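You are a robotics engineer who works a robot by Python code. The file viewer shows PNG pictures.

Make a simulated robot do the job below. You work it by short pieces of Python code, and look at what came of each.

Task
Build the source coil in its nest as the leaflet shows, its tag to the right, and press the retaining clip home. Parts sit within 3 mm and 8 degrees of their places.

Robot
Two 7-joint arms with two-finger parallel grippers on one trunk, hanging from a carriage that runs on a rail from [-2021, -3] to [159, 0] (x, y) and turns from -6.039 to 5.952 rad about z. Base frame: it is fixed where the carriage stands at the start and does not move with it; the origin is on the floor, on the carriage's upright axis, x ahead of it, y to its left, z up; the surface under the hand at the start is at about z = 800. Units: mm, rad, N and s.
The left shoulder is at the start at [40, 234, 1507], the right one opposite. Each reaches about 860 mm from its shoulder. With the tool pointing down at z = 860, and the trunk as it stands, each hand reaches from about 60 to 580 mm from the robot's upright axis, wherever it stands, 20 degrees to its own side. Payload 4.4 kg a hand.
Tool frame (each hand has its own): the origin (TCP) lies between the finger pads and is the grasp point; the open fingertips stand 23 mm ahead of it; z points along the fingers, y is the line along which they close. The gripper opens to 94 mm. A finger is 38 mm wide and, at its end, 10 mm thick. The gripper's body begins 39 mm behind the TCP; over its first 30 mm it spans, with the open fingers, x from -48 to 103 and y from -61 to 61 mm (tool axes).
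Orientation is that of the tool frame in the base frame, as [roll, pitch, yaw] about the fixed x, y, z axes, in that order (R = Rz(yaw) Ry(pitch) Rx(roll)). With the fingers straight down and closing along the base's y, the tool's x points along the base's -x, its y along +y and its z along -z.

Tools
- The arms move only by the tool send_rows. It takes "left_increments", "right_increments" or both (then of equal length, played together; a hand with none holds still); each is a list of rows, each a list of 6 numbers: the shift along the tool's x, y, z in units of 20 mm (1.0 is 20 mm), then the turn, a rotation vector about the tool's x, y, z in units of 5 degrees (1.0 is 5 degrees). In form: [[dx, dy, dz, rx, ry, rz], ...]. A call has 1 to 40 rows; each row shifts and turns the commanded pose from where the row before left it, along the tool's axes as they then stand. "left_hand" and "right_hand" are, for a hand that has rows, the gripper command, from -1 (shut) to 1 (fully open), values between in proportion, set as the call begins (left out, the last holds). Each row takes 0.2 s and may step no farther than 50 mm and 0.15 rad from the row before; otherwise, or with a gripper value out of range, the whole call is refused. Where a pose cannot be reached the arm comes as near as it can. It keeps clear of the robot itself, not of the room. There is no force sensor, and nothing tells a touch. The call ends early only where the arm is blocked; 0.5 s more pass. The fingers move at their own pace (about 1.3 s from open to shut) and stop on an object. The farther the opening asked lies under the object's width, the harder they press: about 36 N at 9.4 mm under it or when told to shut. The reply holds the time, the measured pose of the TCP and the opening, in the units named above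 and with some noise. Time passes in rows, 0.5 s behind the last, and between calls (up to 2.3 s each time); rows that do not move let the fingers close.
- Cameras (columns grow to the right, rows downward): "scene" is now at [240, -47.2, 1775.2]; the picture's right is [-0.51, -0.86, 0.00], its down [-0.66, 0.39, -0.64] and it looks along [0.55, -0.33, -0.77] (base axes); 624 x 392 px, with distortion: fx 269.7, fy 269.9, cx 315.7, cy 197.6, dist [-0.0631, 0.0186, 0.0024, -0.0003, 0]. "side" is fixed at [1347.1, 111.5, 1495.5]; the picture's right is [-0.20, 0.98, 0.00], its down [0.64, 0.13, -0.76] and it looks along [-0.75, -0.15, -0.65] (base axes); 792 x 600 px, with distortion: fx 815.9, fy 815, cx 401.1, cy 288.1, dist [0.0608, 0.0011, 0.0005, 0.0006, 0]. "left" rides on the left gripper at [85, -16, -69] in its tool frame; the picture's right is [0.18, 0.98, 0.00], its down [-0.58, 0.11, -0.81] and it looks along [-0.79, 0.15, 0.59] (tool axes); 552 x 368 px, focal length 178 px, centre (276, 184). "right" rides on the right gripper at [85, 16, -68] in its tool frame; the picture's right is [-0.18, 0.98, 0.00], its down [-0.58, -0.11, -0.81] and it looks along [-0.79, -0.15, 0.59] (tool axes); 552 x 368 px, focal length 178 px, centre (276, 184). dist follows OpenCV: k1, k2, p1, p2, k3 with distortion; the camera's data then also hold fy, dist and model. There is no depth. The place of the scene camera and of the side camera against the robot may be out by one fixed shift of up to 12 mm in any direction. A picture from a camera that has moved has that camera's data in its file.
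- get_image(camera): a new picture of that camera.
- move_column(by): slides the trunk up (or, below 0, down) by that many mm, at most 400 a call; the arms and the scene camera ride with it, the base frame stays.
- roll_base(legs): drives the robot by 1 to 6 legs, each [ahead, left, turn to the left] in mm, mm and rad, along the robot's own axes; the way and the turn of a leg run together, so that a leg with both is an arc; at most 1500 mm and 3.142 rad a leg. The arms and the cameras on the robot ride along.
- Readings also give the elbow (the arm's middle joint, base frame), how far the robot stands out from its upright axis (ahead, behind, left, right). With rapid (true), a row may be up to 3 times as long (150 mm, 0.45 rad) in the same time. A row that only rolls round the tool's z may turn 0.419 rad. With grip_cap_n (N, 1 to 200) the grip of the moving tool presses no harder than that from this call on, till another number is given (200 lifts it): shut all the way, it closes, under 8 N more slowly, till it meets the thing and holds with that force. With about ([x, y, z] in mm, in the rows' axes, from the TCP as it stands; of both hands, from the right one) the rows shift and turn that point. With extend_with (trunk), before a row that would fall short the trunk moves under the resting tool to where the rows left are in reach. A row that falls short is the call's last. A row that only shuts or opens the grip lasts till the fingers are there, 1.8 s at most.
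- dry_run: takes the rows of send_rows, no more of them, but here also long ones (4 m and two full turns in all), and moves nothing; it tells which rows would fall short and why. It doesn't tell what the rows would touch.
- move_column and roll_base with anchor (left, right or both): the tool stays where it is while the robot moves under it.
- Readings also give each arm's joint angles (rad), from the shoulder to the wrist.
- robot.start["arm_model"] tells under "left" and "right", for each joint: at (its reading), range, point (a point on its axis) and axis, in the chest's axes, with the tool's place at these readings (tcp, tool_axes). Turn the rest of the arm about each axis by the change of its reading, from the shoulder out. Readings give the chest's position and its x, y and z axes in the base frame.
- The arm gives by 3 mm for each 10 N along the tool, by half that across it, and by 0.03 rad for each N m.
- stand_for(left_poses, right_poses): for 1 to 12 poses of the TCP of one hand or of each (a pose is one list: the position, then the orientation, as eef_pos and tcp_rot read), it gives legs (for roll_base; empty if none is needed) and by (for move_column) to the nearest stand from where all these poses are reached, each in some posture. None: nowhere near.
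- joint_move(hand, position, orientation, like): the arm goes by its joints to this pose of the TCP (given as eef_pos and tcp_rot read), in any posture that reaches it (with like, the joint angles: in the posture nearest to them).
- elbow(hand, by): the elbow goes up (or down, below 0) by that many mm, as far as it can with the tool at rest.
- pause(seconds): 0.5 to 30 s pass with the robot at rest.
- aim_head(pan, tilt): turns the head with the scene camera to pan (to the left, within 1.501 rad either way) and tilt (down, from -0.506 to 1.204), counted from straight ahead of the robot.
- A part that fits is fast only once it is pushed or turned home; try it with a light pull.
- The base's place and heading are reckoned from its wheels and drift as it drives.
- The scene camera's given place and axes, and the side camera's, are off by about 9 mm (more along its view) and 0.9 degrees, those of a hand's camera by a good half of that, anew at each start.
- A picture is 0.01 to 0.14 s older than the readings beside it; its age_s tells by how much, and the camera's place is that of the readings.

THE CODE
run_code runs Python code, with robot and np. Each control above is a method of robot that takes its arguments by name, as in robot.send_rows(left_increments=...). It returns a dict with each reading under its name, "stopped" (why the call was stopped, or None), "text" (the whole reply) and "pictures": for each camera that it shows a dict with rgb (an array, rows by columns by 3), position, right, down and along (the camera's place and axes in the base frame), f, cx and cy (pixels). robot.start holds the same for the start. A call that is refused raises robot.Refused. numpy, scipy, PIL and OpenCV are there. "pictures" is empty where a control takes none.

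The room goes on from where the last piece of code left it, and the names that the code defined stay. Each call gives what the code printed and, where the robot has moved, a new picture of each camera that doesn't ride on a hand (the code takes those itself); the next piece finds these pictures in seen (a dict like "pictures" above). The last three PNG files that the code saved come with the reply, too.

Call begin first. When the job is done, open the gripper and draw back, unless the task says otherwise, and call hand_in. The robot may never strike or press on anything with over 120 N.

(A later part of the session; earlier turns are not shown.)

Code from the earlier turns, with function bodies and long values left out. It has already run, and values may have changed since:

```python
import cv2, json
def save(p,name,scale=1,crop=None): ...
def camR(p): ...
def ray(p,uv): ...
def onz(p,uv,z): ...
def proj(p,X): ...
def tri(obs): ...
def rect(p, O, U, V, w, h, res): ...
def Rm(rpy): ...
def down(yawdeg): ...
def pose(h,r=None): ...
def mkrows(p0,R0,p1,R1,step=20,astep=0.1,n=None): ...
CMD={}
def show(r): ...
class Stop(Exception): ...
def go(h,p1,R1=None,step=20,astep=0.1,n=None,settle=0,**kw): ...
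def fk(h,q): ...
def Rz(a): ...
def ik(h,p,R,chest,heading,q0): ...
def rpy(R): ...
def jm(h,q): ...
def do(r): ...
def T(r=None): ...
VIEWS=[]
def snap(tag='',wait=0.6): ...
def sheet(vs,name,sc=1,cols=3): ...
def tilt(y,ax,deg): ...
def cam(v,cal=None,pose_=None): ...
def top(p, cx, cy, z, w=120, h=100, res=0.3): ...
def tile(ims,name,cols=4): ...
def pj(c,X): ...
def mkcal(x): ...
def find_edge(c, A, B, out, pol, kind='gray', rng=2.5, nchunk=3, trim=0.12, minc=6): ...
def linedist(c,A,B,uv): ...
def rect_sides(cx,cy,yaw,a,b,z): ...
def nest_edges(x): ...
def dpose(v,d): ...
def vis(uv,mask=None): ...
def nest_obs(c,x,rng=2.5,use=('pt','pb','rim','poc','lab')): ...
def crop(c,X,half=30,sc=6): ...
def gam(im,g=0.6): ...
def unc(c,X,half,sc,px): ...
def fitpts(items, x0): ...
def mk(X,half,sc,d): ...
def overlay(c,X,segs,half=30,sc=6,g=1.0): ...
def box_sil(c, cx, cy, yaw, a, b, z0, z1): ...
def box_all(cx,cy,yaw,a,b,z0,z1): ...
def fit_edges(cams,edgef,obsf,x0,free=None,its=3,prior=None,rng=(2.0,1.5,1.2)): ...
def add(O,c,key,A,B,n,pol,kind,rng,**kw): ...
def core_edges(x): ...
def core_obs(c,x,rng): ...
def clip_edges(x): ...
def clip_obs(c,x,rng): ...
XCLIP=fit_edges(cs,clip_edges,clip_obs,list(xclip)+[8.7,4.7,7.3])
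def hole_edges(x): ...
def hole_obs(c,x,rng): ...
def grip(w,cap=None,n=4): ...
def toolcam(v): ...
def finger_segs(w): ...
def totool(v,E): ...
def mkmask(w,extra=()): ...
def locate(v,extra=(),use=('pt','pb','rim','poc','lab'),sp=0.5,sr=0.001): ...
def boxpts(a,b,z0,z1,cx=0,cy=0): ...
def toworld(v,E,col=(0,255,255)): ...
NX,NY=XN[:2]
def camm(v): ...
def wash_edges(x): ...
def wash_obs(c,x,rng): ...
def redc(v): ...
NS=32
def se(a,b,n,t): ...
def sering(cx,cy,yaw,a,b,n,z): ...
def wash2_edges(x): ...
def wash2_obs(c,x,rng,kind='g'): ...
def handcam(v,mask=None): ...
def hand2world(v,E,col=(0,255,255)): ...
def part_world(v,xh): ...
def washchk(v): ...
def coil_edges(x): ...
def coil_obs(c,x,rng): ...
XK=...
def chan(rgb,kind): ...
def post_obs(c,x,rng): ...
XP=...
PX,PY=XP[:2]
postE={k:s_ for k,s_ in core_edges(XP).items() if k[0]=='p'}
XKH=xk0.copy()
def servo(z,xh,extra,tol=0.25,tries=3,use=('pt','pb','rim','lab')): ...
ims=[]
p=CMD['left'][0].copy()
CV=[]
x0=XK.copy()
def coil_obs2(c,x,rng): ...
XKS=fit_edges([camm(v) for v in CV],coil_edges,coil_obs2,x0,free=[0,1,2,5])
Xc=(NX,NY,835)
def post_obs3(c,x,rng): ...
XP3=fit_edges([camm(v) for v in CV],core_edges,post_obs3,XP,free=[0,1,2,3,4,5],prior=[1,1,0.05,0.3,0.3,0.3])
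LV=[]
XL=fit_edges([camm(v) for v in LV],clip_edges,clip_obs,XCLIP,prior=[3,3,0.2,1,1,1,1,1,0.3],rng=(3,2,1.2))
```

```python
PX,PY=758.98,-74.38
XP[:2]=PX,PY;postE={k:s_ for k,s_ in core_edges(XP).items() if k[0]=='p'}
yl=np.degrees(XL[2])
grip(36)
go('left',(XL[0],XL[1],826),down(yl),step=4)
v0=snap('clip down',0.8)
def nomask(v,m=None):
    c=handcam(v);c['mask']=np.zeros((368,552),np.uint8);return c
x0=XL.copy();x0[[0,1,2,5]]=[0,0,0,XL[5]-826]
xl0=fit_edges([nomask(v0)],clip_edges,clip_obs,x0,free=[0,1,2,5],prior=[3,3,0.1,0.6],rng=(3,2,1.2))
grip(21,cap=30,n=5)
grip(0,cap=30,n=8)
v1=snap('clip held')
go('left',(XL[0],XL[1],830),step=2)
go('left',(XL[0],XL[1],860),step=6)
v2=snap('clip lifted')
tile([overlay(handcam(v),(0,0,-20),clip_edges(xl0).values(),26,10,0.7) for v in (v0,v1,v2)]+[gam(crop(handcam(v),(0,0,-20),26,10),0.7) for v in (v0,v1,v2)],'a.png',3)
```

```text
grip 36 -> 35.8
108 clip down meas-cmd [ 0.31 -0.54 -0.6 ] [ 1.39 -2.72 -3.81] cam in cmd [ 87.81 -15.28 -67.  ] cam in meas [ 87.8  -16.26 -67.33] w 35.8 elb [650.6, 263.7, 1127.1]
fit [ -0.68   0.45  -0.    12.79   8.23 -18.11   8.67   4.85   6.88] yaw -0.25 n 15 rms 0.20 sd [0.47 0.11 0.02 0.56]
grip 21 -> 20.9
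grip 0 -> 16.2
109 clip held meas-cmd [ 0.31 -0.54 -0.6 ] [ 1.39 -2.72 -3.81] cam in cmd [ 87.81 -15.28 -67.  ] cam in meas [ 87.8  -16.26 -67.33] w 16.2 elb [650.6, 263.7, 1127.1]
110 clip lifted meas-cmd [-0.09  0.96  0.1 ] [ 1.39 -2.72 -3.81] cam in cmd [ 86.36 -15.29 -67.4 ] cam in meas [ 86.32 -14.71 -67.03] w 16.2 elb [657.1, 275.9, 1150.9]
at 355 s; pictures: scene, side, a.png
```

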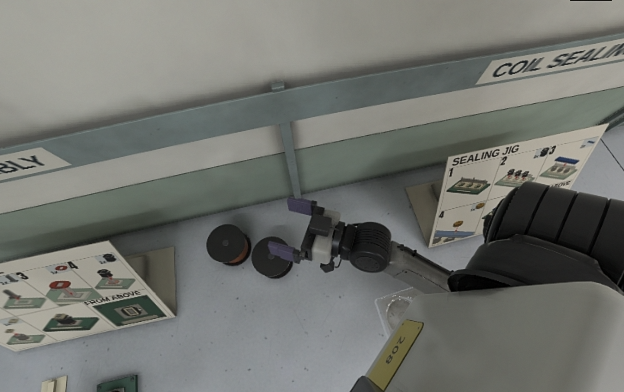

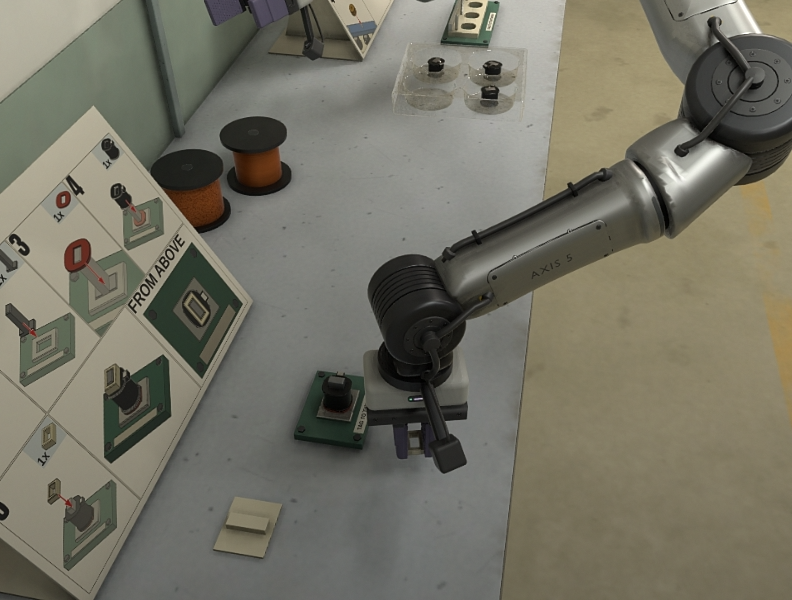

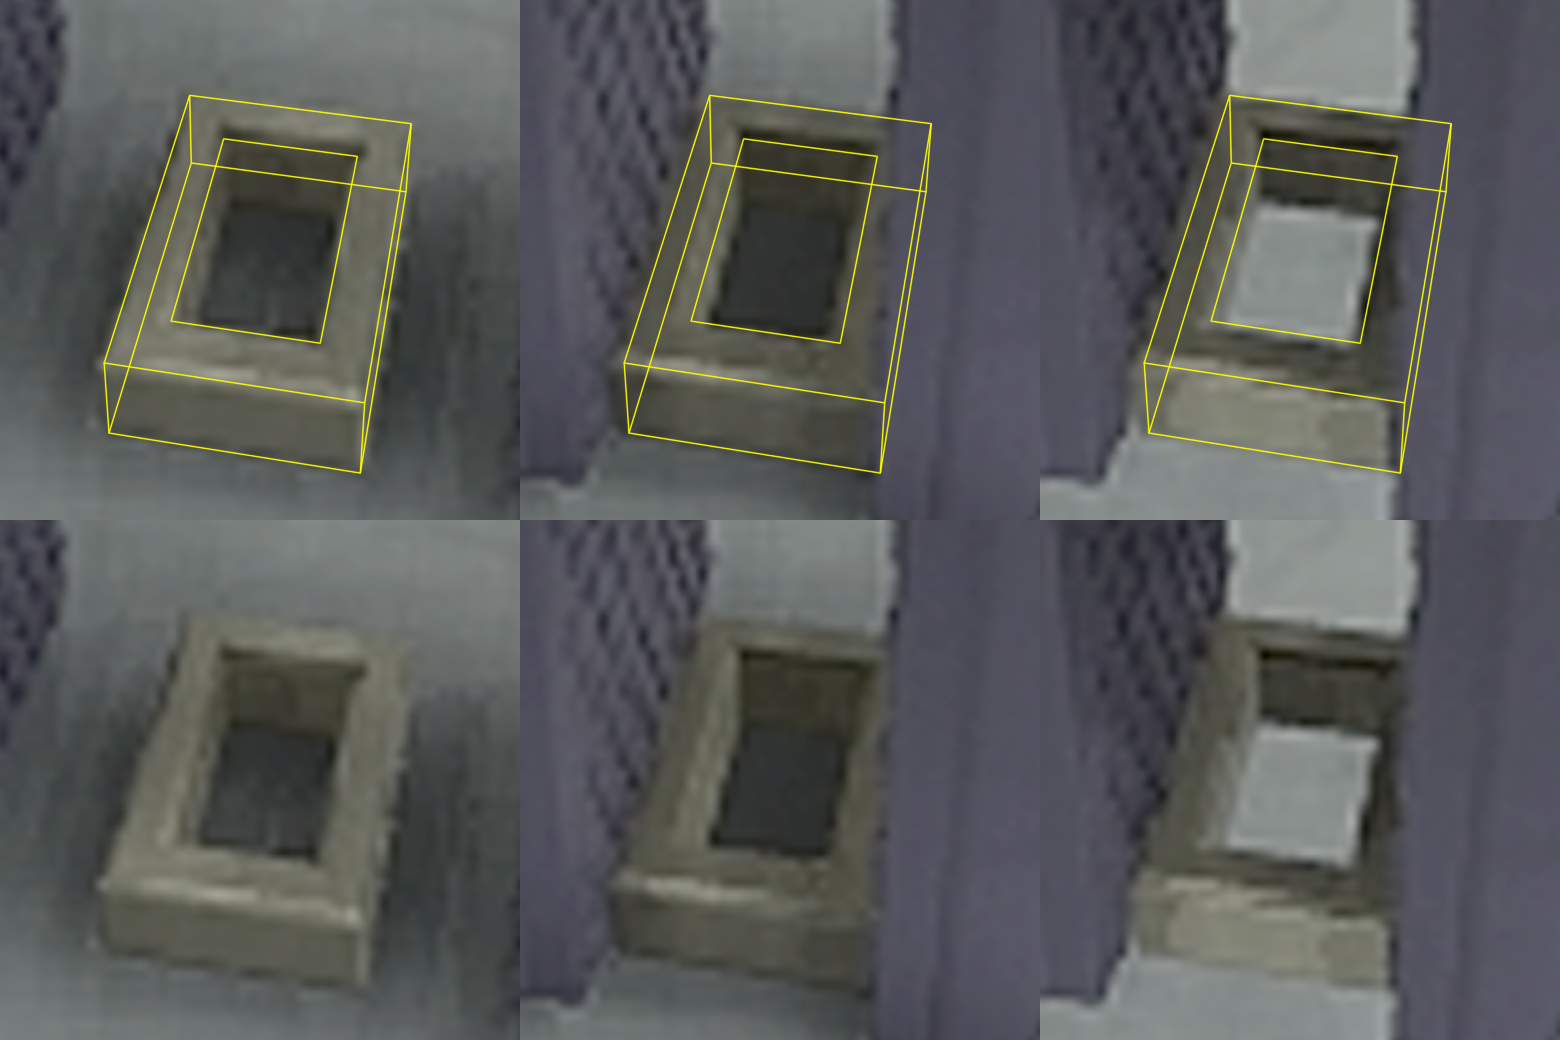

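```python
XLH=xl0.copy();XLH[[0,1,2,5,8]]=[-0.5,0.05,0,-17.9,7.1]
LX=[boxpts(13,9,17,26),boxpts(17,17,30,66),boxpts(5,6,33,42,0,-18)]
go('left',(XL[0],XL[1],897),step=8)
go('left',(PX-0.6,PY+0.4,897),down(89.9),step=10,astep=0.09)
go('left',(PX-0.6,PY+0.4,880),step=4)
v,d0=servo(880,XLH,LX,tries=4,tol=0.2)
tile([overlay(cam(v),(PX,PY,853),list(box_all(PX,PY,np.pi/2,8,4,843,851.9).values())+hand2world(v,clip_edges(XLH)),36,10,0.6),gam(crop(cam(v),(PX,PY,853),36,10),0.6)],'a.png',2)
```

```text
111 servo meas-cmd [ 2.22 -0.12 -1.1 ] [ 2.   -1.6  -1.05] cam in cmd [ 86.15 -14.93 -67.3 ] cam in meas [ 86.39 -17.13 -68.25] w 16.2 elb [637.8, 224.1, 1088.5]
locate: true-cmd [ 0.79  0.45 -0.31] [ 0.16 -0.2  -0.49] n 19 rms 0.12 sd [0.1  0.11 0.19] true [759.17 -73.53 879.69]
   part [759.12 -74.03 861.79] 89.87 err [-0.14 -0.35]
112 servo meas-cmd [ 2.43  0.16 -1.  ] [ 2.   -1.6  -1.05] cam in cmd [ 86.43 -14.72 -67.4 ] cam in meas [ 86.39 -17.13 -68.25] w 16.2 elb [639.8, 227.6, 1094.0]
locate: true-cmd [ 0.99  0.72 -0.25] [ 0.16 -0.2  -0.6 ] n 19 rms 0.11 sd [0.1  0.1  0.19] true [759.26 -73.54 879.75]
   part [759.21 -74.04 861.85] 89.87 err [-0.23 -0.34]
113 servo meas-cmd [0.12 0.73 0.  ] [ 2.   -1.6  -1.05] cam in cmd [ 84.61 -15.83 -68.4 ] cam in meas [ 83.99 -15.93 -68.26] w 16.2 elb [636.9, 223.4, 1089.9]
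locate: true-cmd [-0.    0.23 -0.36] [ 0.09  0.02 -0.68] n 19 rms 0.12 sd [0.1 0.1 0.2] true [758.08 -74.31 879.64]
   part [758.03 -74.81 861.74] 89.86 err [0.95 0.43]
114 servo meas-cmd [ 0.65 -0.01  0.1 ] [ 2.   -1.6  -1.05] cam in cmd [ 86.17 -15.6  -67.1 ] cam in meas [ 86.29 -16.23 -66.85] w 16.2 elb [637.9, 226.1, 1092.5]
locate: true-cmd [ 0.44  0.69 -0.3 ] [ 0.16 -0.14 -0.58] n 19 rms 0.11 sd [0.1  0.1  0.19] true [759.29 -73.5  879.7 ]
   part [759.24 -74.   861.8 ] 89.87 err [-0.26 -0.38]
at 365 s; pictures: scene, side, a.png
```

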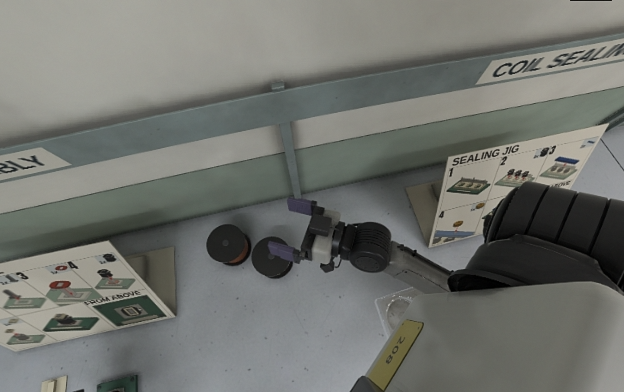

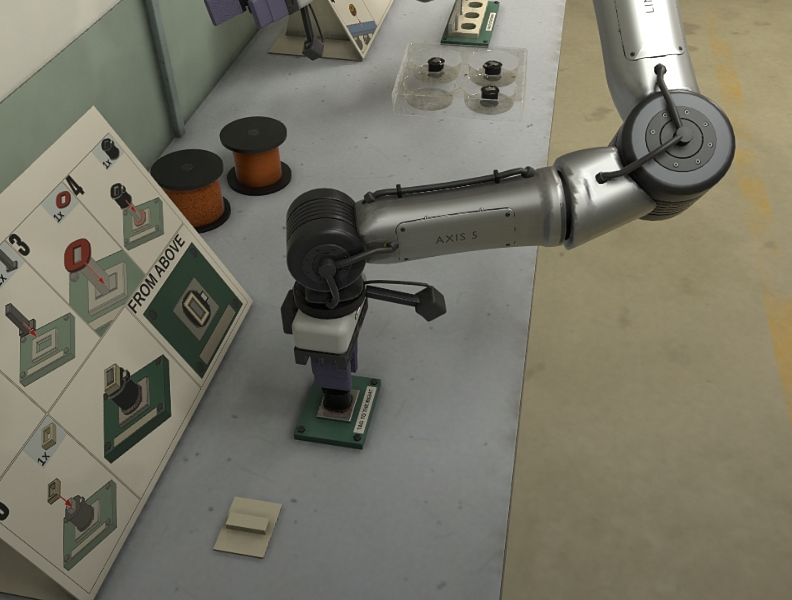

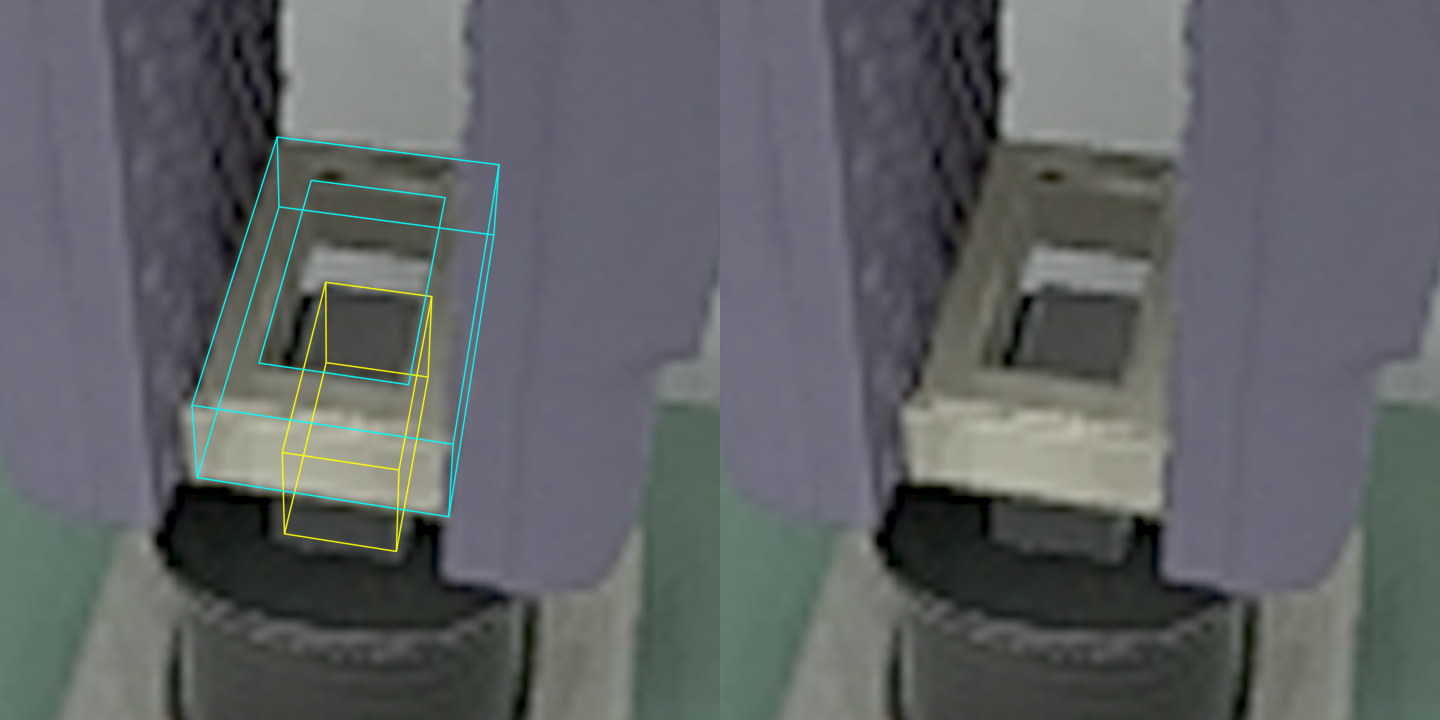

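```python
PX,PY=759.15,-74.2
ims=[]
for z in (878.3,877,875.8,874.5):
    p=CMD['left'][0].copy();p[:2]=758.65,-74.2;p[2]=z;go('left',p,step=1)
    v=snap('clip on',0.6);d=locate(v,LX,('pt','pb','rim','lab'));print('   ',part_world(v,XLH))
    ims.append(overlay(cam(v),(PX,PY,853),hand2world(v,clip_edges(XLH)),30,8,0.6))
    if d[2]>0.9: print('halt');break
tile(ims,'a.png',2)
```

```text
115 clip on meas-cmd [ 0.55 -0.1  -1.  ] [ 2.   -1.6  -1.05] cam in cmd [ 85.98 -14.3  -68.2 ] cam in meas [ 86.2  -14.83 -69.05] w 16.2 elb [638.4, 224.3, 1090.4]
locate: true-cmd [ 0.67  0.66 -0.1 ] [ 0.16 -0.15 -0.54] n 19 rms 0.11 sd [0.1  0.1  0.18] true [759.32 -73.54 878.2 ]
    (array([759.27, -74.04, 860.3 ]), np.float64(89.86882040145464))
116 clip on meas-cmd [ 0.55  0.8  -1.1 ] [ 2.   -1.6  -1.05] cam in cmd [ 85.38 -14.2  -68.9 ] cam in meas [ 84.7  -14.73 -69.85] w 16.2 elb [638.4, 224.3, 1090.4]
locate: true-cmd [0.61 0.64 0.13] [ 0.18 -0.16 -0.49] n 19 rms 0.14 sd [0.1  0.1  0.18] true [759.26 -73.56 877.13]
    (array([759.21, -74.05, 859.23]), np.float64(89.87209317246575))
117 clip on meas-cmd [0.05 0.4  0.9 ] [ 2.   -1.6  -1.05] cam in cmd [ 85.47 -14.7  -68.5 ] cam in meas [ 85.19 -14.73 -67.45] w 16.2 elb [636.6, 225.5, 1089.2]
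locate: true-cmd [0.56 0.64 0.26] [ 0.19 -0.18 -0.47] n 19 rms 0.15 sd [0.1  0.1  0.18] true [759.21 -73.56 876.06]
    (array([759.16, -74.06, 858.16]), np.float64(89.87286209972306))
118 clip on meas-cmd [0.65 1.1  1.  ] [ 2.   -1.6  -1.05] cam in cmd [ 86.37 -14.7  -68.8 ] cam in meas [ 85.39 -15.33 -67.65] w 16.2 elb [635.7, 225.2, 1088.3]
locate: true-cmd [0.71 0.64 0.06] [ 0.15 -0.13 -0.7 ] n 19 rms 0.13 sd [0.1  0.1  0.18] true [759.36 -73.56 874.56]
    (array([759.31, -74.06, 856.66]), np.float64(89.85973408635402))
at 370 s; pictures: scene, side, a.png
```

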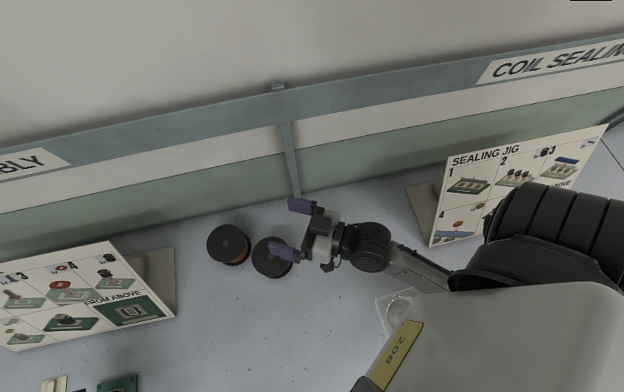

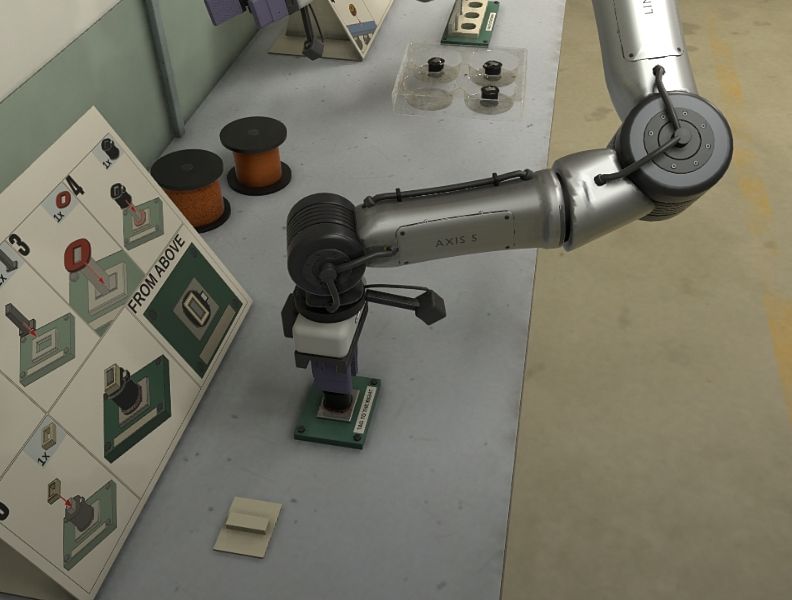

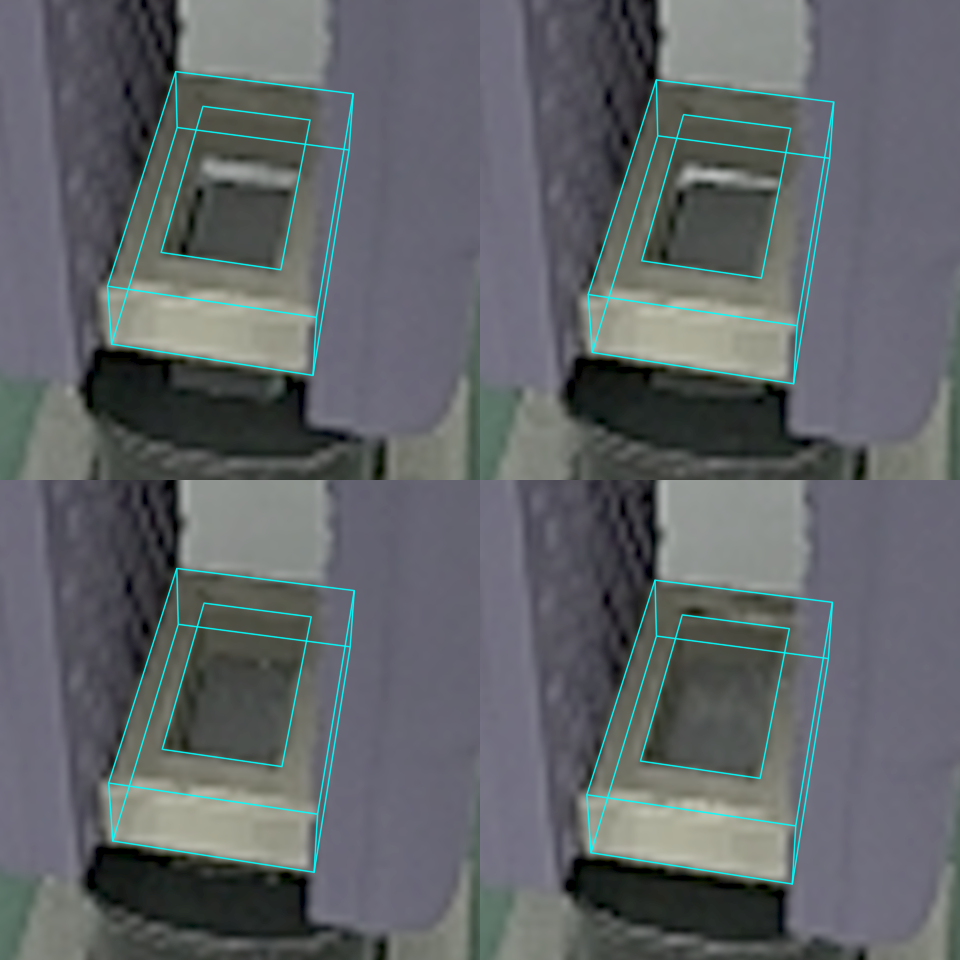

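```python
ims=[]
for z in (873,871.5,870,868.5,867,865.5,864):
    p=CMD['left'][0].copy();p[2]=z;go('left',p,step=1)
    v=snap('clip on',0.6);d=locate(v,LX,('pt','pb','rim','lab'),sp=3 if z<872 else 0.5);print('   ',part_world(v,XLH),'force ~',round(d[2]*3.3,1))
    ims.append(overlay(cam(v),(PX,PY,850),hand2world(v,clip_edges(XLH)),28,7,0.6))
    if d[2]>3.5: print('halt');break
tile(ims,'a.png',4)
```

```text
119 clip on meas-cmd [ 0.35  0.7  -0.7 ] [ 2.   -1.6  -1.05] cam in cmd [ 85.97 -14.5  -67.8 ] cam in meas [ 85.4  -14.83 -68.35] w 16.2 elb [635.2, 224.0, 1088.3]
locate: true-cmd [0.74 0.67 0.2 ] [ 0.15 -0.2  -0.49] n 18 rms 0.13 sd [0.1  0.1  0.19] true [759.39 -73.53 873.2 ]
    (array([759.35, -74.03, 855.3 ]), np.float64(89.87220785760992)) force ~ 0.7
120 clip on meas-cmd [ 0.65  0.9  -0.4 ] [ 2.   -1.6  -1.05] cam in cmd [ 85.87 -14.9  -67.6 ] cam in meas [ 85.09 -15.53 -67.85] w 16.2 elb [635.2, 224.0, 1088.3]
locate: true-cmd [ 0.7   0.61 -0.39] [ 0.03 -0.05 -0.52] n 18 rms 0.13 sd [0.09 0.11 0.2 ] true [759.35 -73.59 871.11]
    (array([759.3 , -74.09, 853.21]), np.float64(89.87046137595962)) force ~ -1.3
121 clip on meas-cmd [ 0.45  1.3  -0.8 ] [ 2.   -1.6  -1.05] cam in cmd [ 86.57 -14.9  -67.6 ] cam in meas [ 85.39 -15.33 -68.25] w 16.2 elb [637.7, 224.1, 1084.5]
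locate: true-cmd [0.68 0.62 0.09] [ 0.02 -0.05 -0.69] n 18 rms 0.12 sd [0.09 0.11 0.2 ] true [759.33 -73.58 870.09]
    (array([759.28, -74.07, 852.19]), np.float64(89.86071783970667)) force ~ 0.3
122 clip on meas-cmd [ 0.45  1.3  -0.4 ] [ 2.   -1.6  -1.05] cam in cmd [ 86.17 -14.9  -68.5 ] cam in meas [ 84.99 -15.33 -68.75] w 16.2 elb [635.4, 221.3, 1090.0]
locate: true-cmd [0.72 0.61 0.15] [ 0.05 -0.15 -0.49] n 17 rms 0.12 sd [0.1  0.1  0.19] true [759.37 -73.59 868.65]
    (array([759.32, -74.09, 850.75]), np.float64(89.87180496415554)) force ~ 0.5
123 clip on meas-cmd [1.45 0.7  1.9 ] [ 2.    0.59 -1.05] cam in cmd [ 85.98 -13.8  -70.1 ] cam in meas [ 85.39 -15.38 -68.02] w 16.2 elb [635.4, 221.3, 1090.0]
locate: true-cmd [0.73 0.34 2.18] [ 0.05 -0.11 -0.53] n 17 rms 0.13 sd [0.1  0.1  0.19] true [759.38 -73.86 869.18]
    (array([759.33, -74.36, 851.28]), np.float64(89.86941552877728)) force ~ 7.2
124 clip on meas-cmd [1.65 0.6  3.4 ] [ 4.01  3.58 -2.04] cam in cmd [ 85.88 -13.6  -71.6 ] cam in meas [ 85.51 -15.67 -67.8 ] w 16.2 elb [635.4, 221.3, 1090.0]
locate: true-cmd [0.91 0.3  3.64] [ 0.07 -0.08 -0.43] n 17 rms 0.14 sd [0.09 0.1  0.19] true [759.56 -73.9  869.14]
    (array([759.51, -74.4 , 851.24]), np.float64(89.87511099731323)) force ~ 12.0
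halt
at 377 s; pictures: scene, side, a.png
```

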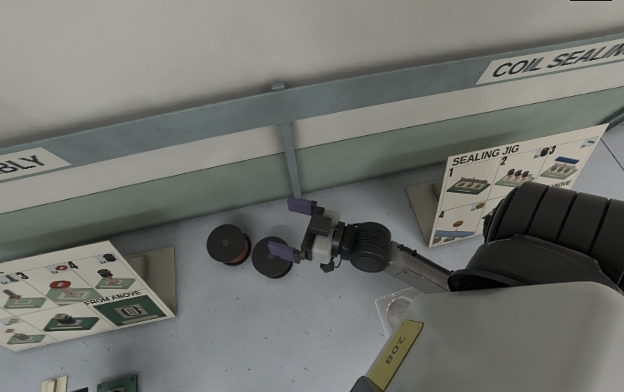

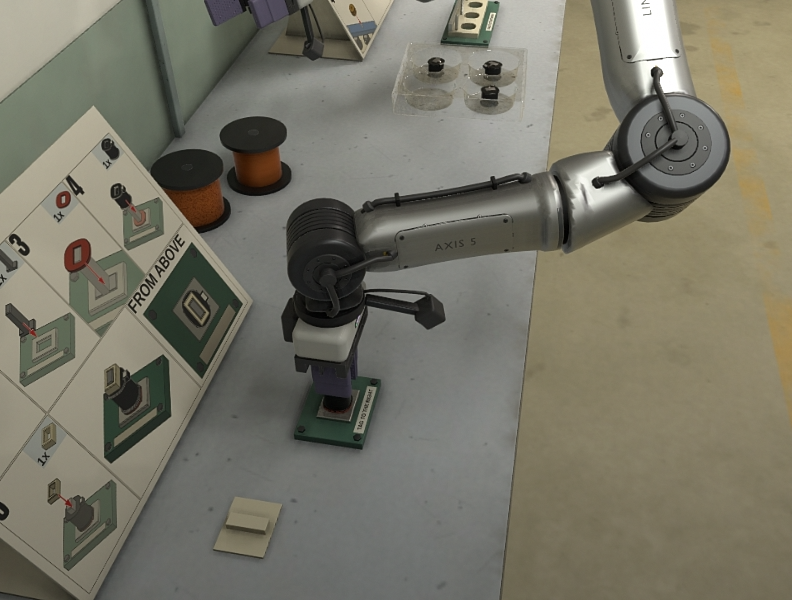

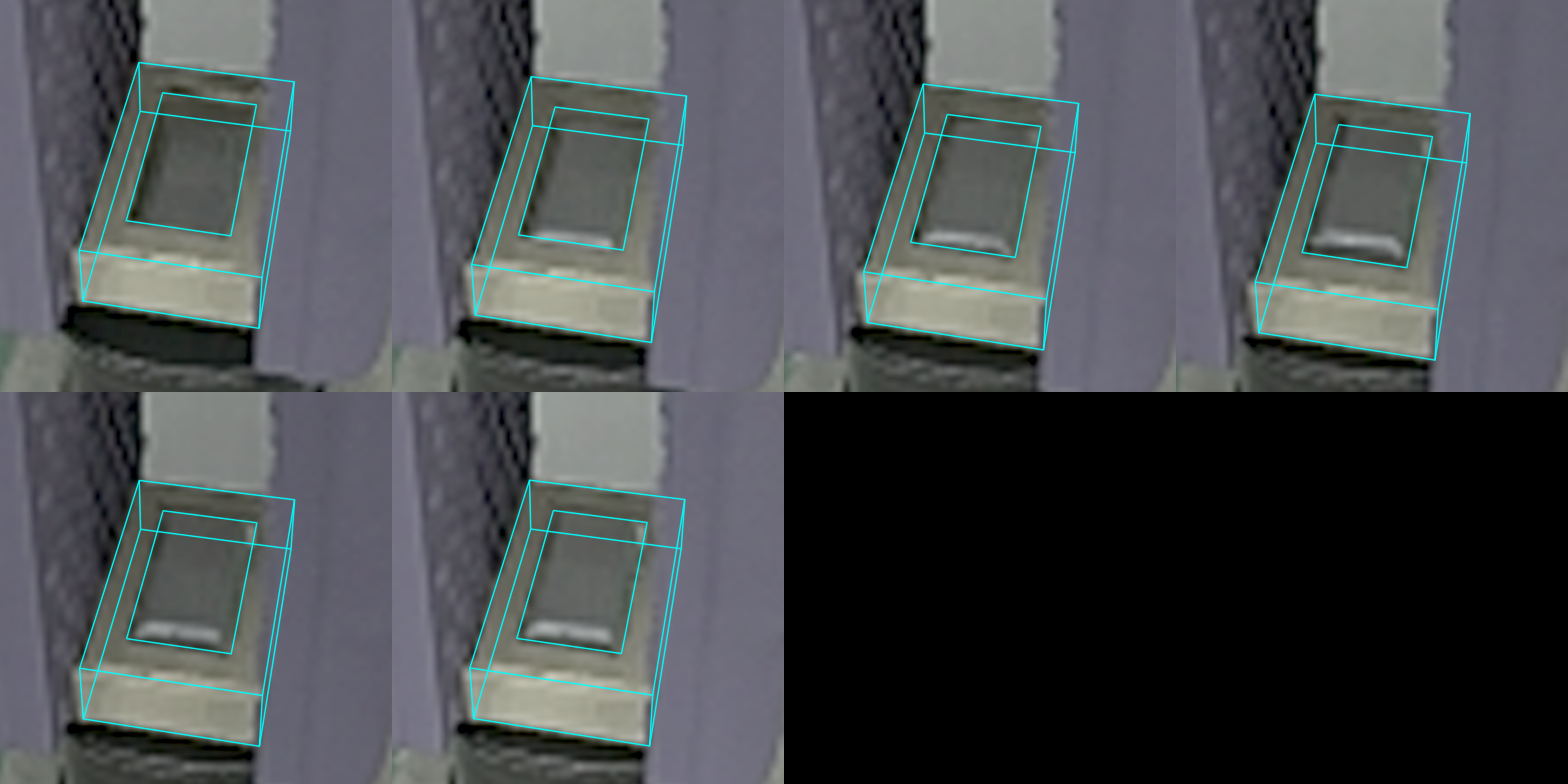

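```python
grip(0,cap=200,n=3)
ims=[]
def locate2(v,extra,use=('pt','pb','rim','lab'),guess=None):
    # start the search from the last true pose, as the hand lags its command
    c0=v['cmd'];v['cmd']=(np.array(guess,float),c0[1]);locate(v,extra,use,sp=2,sr=0.002);v['cmd']=c0
    return v['true'][0]-c0[0]
g=VIEWS[-1]['true'][0]
for z in (864,862.5,861,859.5,858):
    p=CMD['left'][0].copy();p[2]=z;go('left',p,step=1)
    v=snap('clip press',0.6);d=locate2(v,LX,guess=g);g=v['true'][0];print('   ',part_world(v,XLH),'force ~',round(d[2]*3.3,1))
    ims.append(overlay(cam(v),(PX,PY,850),hand2world(v,clip_edges(XLH)),28,7,0.6))
    if g[2]<868.3: print('moved');break
tile(ims,'a.png',3)
```

```text
grip 0 -> 16.2
125 clip press meas-cmd [1.75 0.5  4.8 ] [6.   3.59 0.96] cam in cmd [ 85.68 -13.4  -73.2 ] cam in meas [ 85.6  -15.31 -67.83] w 16.2 elb [638.7, 222.4, 1085.7]
locate: true-cmd [ 0.06 -0.1  -0.07] [ 0.3   0.03 -0.81] n 17 rms 0.10 sd [0.15 0.14 0.19] true [759.62 -74.   869.07]
    (array([759.57, -74.5 , 851.17]), np.float64(89.85333868565054)) force ~ 16.7
126 clip press meas-cmd [1.85 0.5  6.3 ] [6.01 5.59 0.97] cam in cmd [ 85.68 -13.4  -74.7 ] cam in meas [ 85.6  -15.55 -67.8 ] w 16.2 elb [638.7, 222.4, 1085.7]
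locate: true-cmd [ 0.02 -0.04 -0.02] [ 0.28  0.12 -0.82] n 17 rms 0.11 sd [0.15 0.14 0.19] true [759.65 -74.04 869.04]
    (array([759.59, -74.53, 851.14]), np.float64(89.8529354566)) force ~ 21.6
127 clip press meas-cmd [1.85 0.5  7.8 ] [6.   3.59 0.96] cam in cmd [ 85.68 -13.5  -76.1 ] cam in meas [ 85.6  -15.51 -67.73] w 16.2 elb [638.7, 222.4, 1085.7]
locate: true-cmd [ 0.04 -0.03 -0.03] [ 0.28  0.1  -0.79] n 17 rms 0.10 sd [0.15 0.14 0.19] true [759.69 -74.07 869.01]
    (array([759.64, -74.56, 851.11]), np.float64(89.85449825536887)) force ~ 26.4
128 clip press meas-cmd [1.85 0.5  9.3 ] [6.   3.59 0.96] cam in cmd [ 85.68 -13.4  -77.6 ] cam in meas [ 85.6  -15.41 -67.73] w 16.2 elb [638.7, 222.4, 1085.7]
locate: true-cmd [ 0.02 -0.02 -0.01] [ 0.26  0.18 -0.87] n 17 rms 0.10 sd [0.15 0.14 0.19] true [759.71 -74.09 869.  ]
    (array([759.65, -74.58, 851.1 ]), np.float64(89.85032040336921)) force ~ 31.3
129 clip press meas-cmd [ 2.35 -0.1   9.8 ] [4.   3.59 0.96] cam in cmd [ 85.58 -13.3  -78.8 ] cam in meas [ 85.96 -15.81 -68.6 ] w 16.3 elb [638.7, 222.4, 1085.7]
locate: true-cmd [ 0.08 -0.19 -0.15] [ 0.2  -0.01 -1.13] n 18 rms 0.08 sd [0.14 0.13 0.19] true [759.78 -74.28 868.85]
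    (array([759.73, -74.77, 850.95]), np.float64(89.83522443799284)) force ~ 35.8
at 384 s; pictures: scene, side, a.png
```

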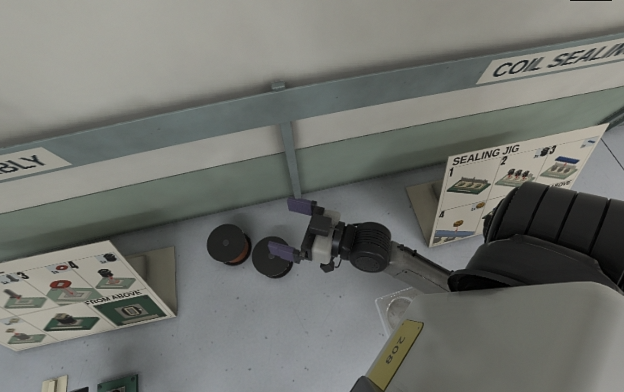

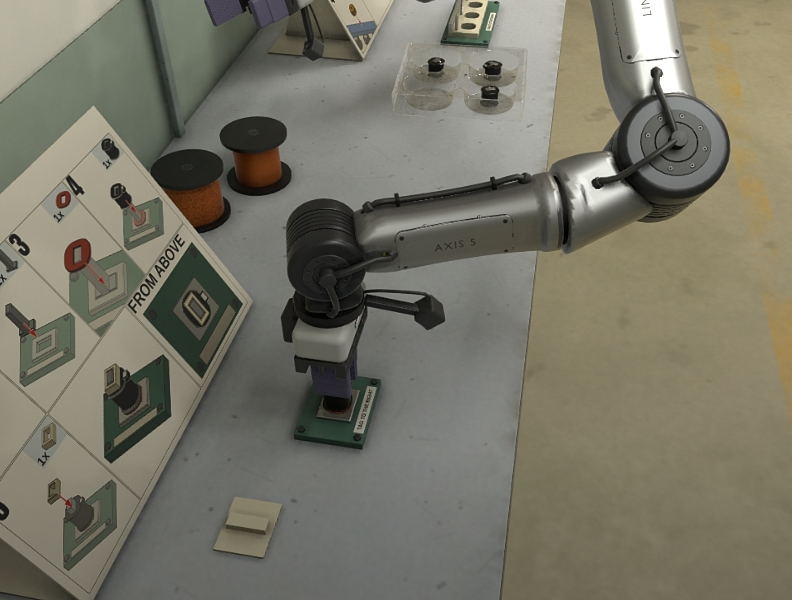

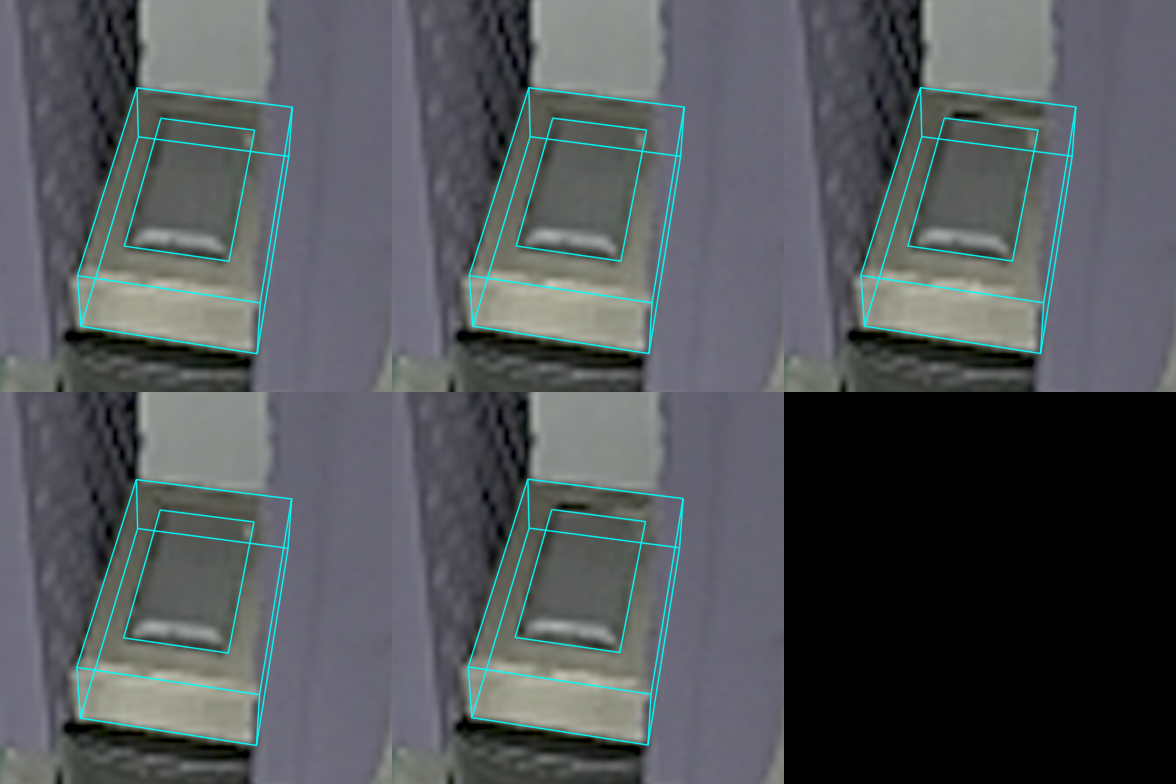

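```python
ims=[];PV=[]
for z in (866,869,870.3,871.6):
    p=CMD['left'][0].copy();p[2]=z;go('left',p,step=1.5)
    v=snap('clip pull',0.6);d=locate2(v,LX,guess=[g[0],g[1],max(z,869)]);g=v['true'][0];print('   ',part_world(v,XLH),'force ~',round(d[2]*3.3,1));PV.append(v)
    ims.append(gam(crop(handcam(v),(0,0,-32),40,7),0.6))
tile(ims,'a.png',2)
```

```text
130 clip pull meas-cmd [2.05 0.1  1.9 ] [ 3.   -2.6  -0.05] cam in cmd [ 86.48 -14.3  -71.2 ] cam in meas [ 86.58 -16.18 -69.08] w 16.3 elb [636.9, 222.4, 1087.5]
locate: true-cmd [-0.05  0.11 -0.04] [ 0.17 -0.17 -1.36] n 17 rms 0.09 sd [0.15 0.14 0.19] true [759.73 -74.16 868.96]
    (array([759.68, -74.66, 851.06]), np.float64(89.82197473908221)) force ~ 9.8
131 clip pull meas-cmd [ 1.95  0.1  -1.  ] [ 3.   -2.6  -0.05] cam in cmd [ 86.48 -14.2  -68.4 ] cam in meas [ 86.58 -15.98 -69.18] w 16.3 elb [636.4, 222.5, 1084.5]
locate: true-cmd [-0.06  0.04  0.1 ] [ 0.2   0.05 -1.47] n 18 rms 0.11 sd [0.15 0.14 0.19] true [759.67 -74.13 869.1 ]
    (array([759.62, -74.62, 851.2 ]), np.float64(89.81602997152523)) force ~ 0.3
132 clip pull meas-cmd [ 1.95  0.1  -2.2 ] [ 5.99 -2.61 -3.06] cam in cmd [ 86.48 -14.2  -67.2 ] cam in meas [ 86.74 -16.24 -68.92] w 16.3 elb [636.4, 222.5, 1084.5]
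locate: true-cmd [-0.03  0.04 -1.13] [ 0.21  0.01 -1.48] n 18 rms 0.13 sd [0.15 0.14 0.2 ] true [759.64 -74.08 869.17]
    (array([759.59, -74.58, 851.27]), np.float64(89.8150994842559)) force ~ -3.7
133 clip pull meas-cmd [ 1.55 -0.1  -2.  ] [ 5.99 -2.61 -3.06] cam in cmd [ 85.77 -14.4  -65.7 ] cam in meas [ 86.23 -16.04 -67.23] w 16.3 elb [636.4, 222.5, 1084.5]
locate: true-cmd [-0.13  0.05 -1.66] [ 0.2  -0.21 -1.31] n 18 rms 0.11 sd [0.15 0.14 0.19] true [759.51 -74.03 869.94]
    (array([759.46, -74.52, 852.04]), np.float64(89.82483478412802)) force ~ -5.5
at 389 s; pictures: scene, side, a.png
```

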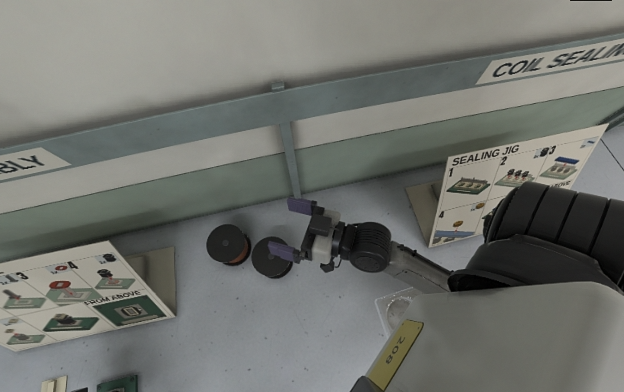

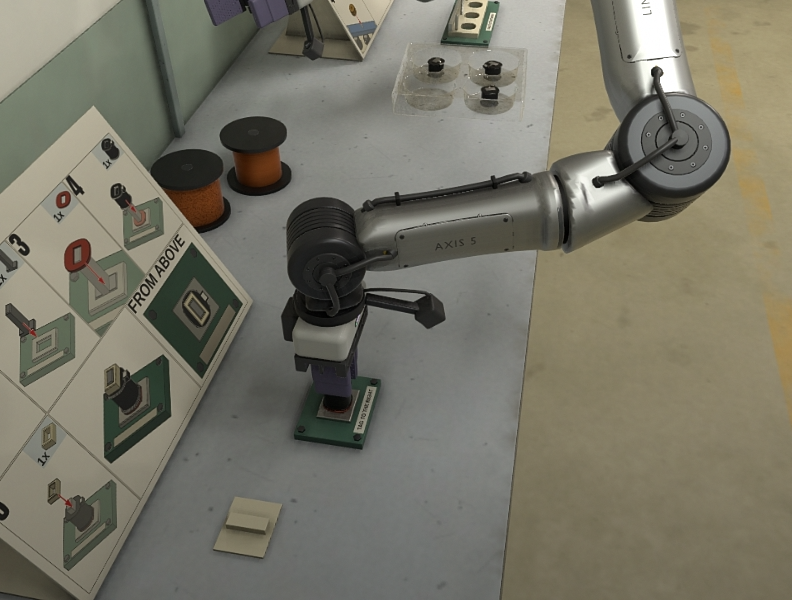

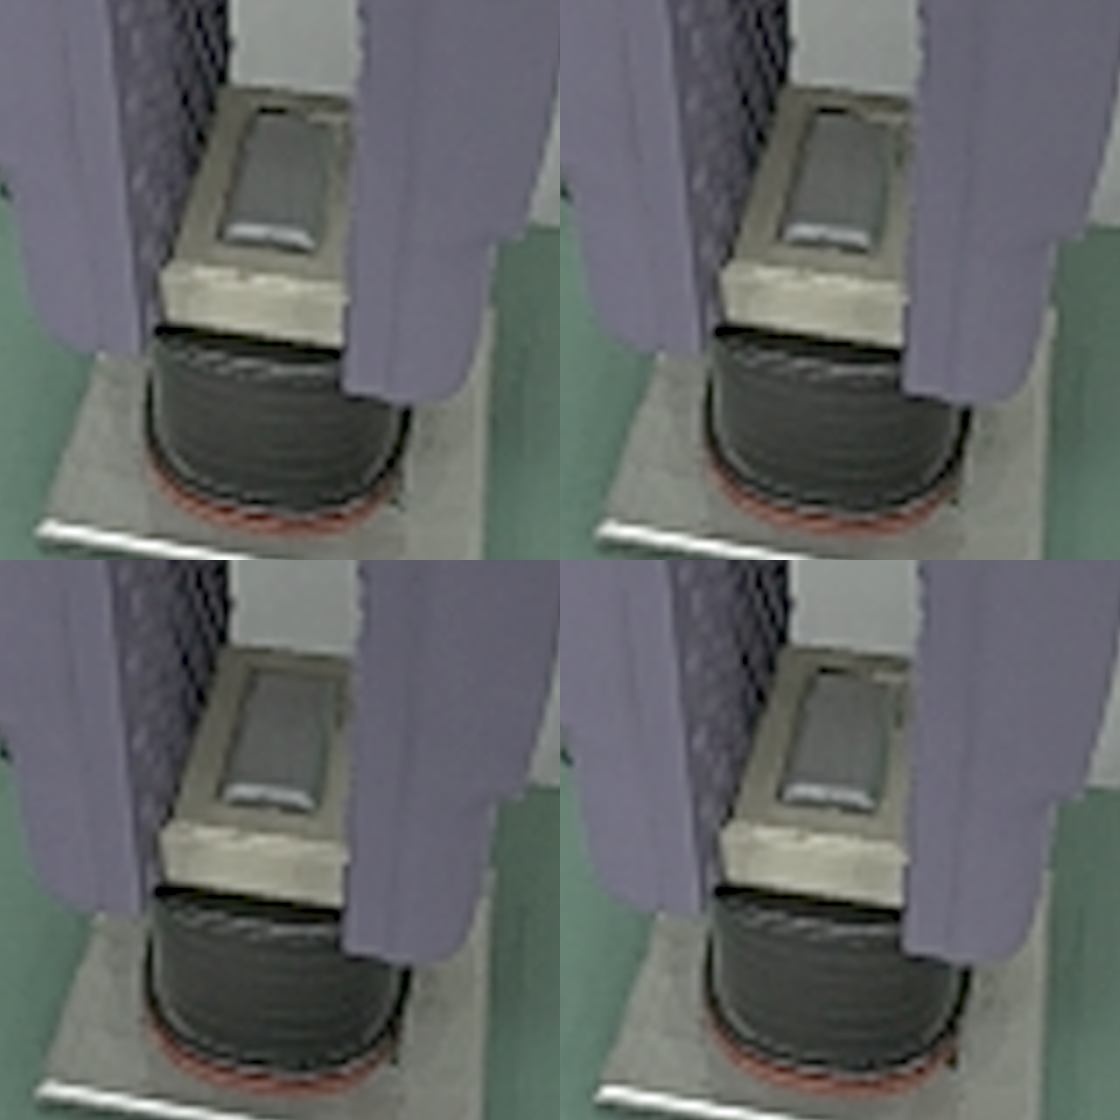

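```python
p=CMD['left'][0].copy();p[2]=873;go('left',p,step=1.5)
v=snap('clip pull',0.6);d=locate2(v,LX,guess=[g[0],g[1],871.3]);g=v['true'][0];print('   ',part_world(v,XLH));PV.append(v)
def shift(va,vb,X,half):
    uv=pj(handcam(va),X)[0].round().astype(int)
    A=chan(va['p']['rgb'],'gray');B=chan(vb['p']['rgb'],'gray')
    t=A[uv[1]-half[1]:uv[1]+half[1]+1,uv[0]-half[0]:uv[0]+half[0]+1]
    best=None
    for dy in np.arange(-4,4.01,0.1):
        for dx in np.arange(-1.5,1.51,0.25):
            b=cv2.getRectSubPix(B,t.shape[::-1],(float(uv[0]+dx),float(uv[1]+dy)))
            e=np.corrcoef(t.ravel(),b.ravel())[0,1]
            if best is None or e>best[0]:best=(e,dx,dy)
    return np.round(best,2)
for nm,X,h in (('post top',(7.5,0,-17.3),(7,4)),('coil top edge',(15,0,-27),(8,3)),('coil foot/washer',(15.5,0,-52),(12,4)),('nest rim',(18.8,-12,-54),(10,4)),('nest rim',(18.8,12,-54),(10,4))):
    print(nm,shift(PV[1],PV[-1],X,h))
tile([gam(crop(handcam(u),(0,0,-36),42,8),0.6) for u in (PV[1],PV[-1])],'a.png',2)
```

```text
134 clip pull meas-cmd [ 0.35 -1.   -0.7 ] [ 5.99 -2.61 -3.06] cam in cmd [ 85.57 -15.1  -66.2 ] cam in meas [ 86.93 -15.54 -66.42] w 16.3 elb [637.9, 222.7, 1088.0]
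locate: true-cmd [-0.17  0.01 -0.04] [ 0.3  -0.01 -1.6 ] n 19 rms 0.11 sd [0.15 0.14 0.18] true [759.34 -74.02 871.26]
    (array([759.29, -74.51, 853.36]), np.float64(89.80846774248039))
post top [0.98 0.   0.  ]
coil top edge [0.99 0.   0.  ]
coil foot/washer [ 0.92 -1.5  -1.5 ]
nest rim [ 0.98  1.5  -1.1 ]
nest rim [ 0.98  1.5  -1.1 ]
at 390 s; pictures: scene, side, a.png
```

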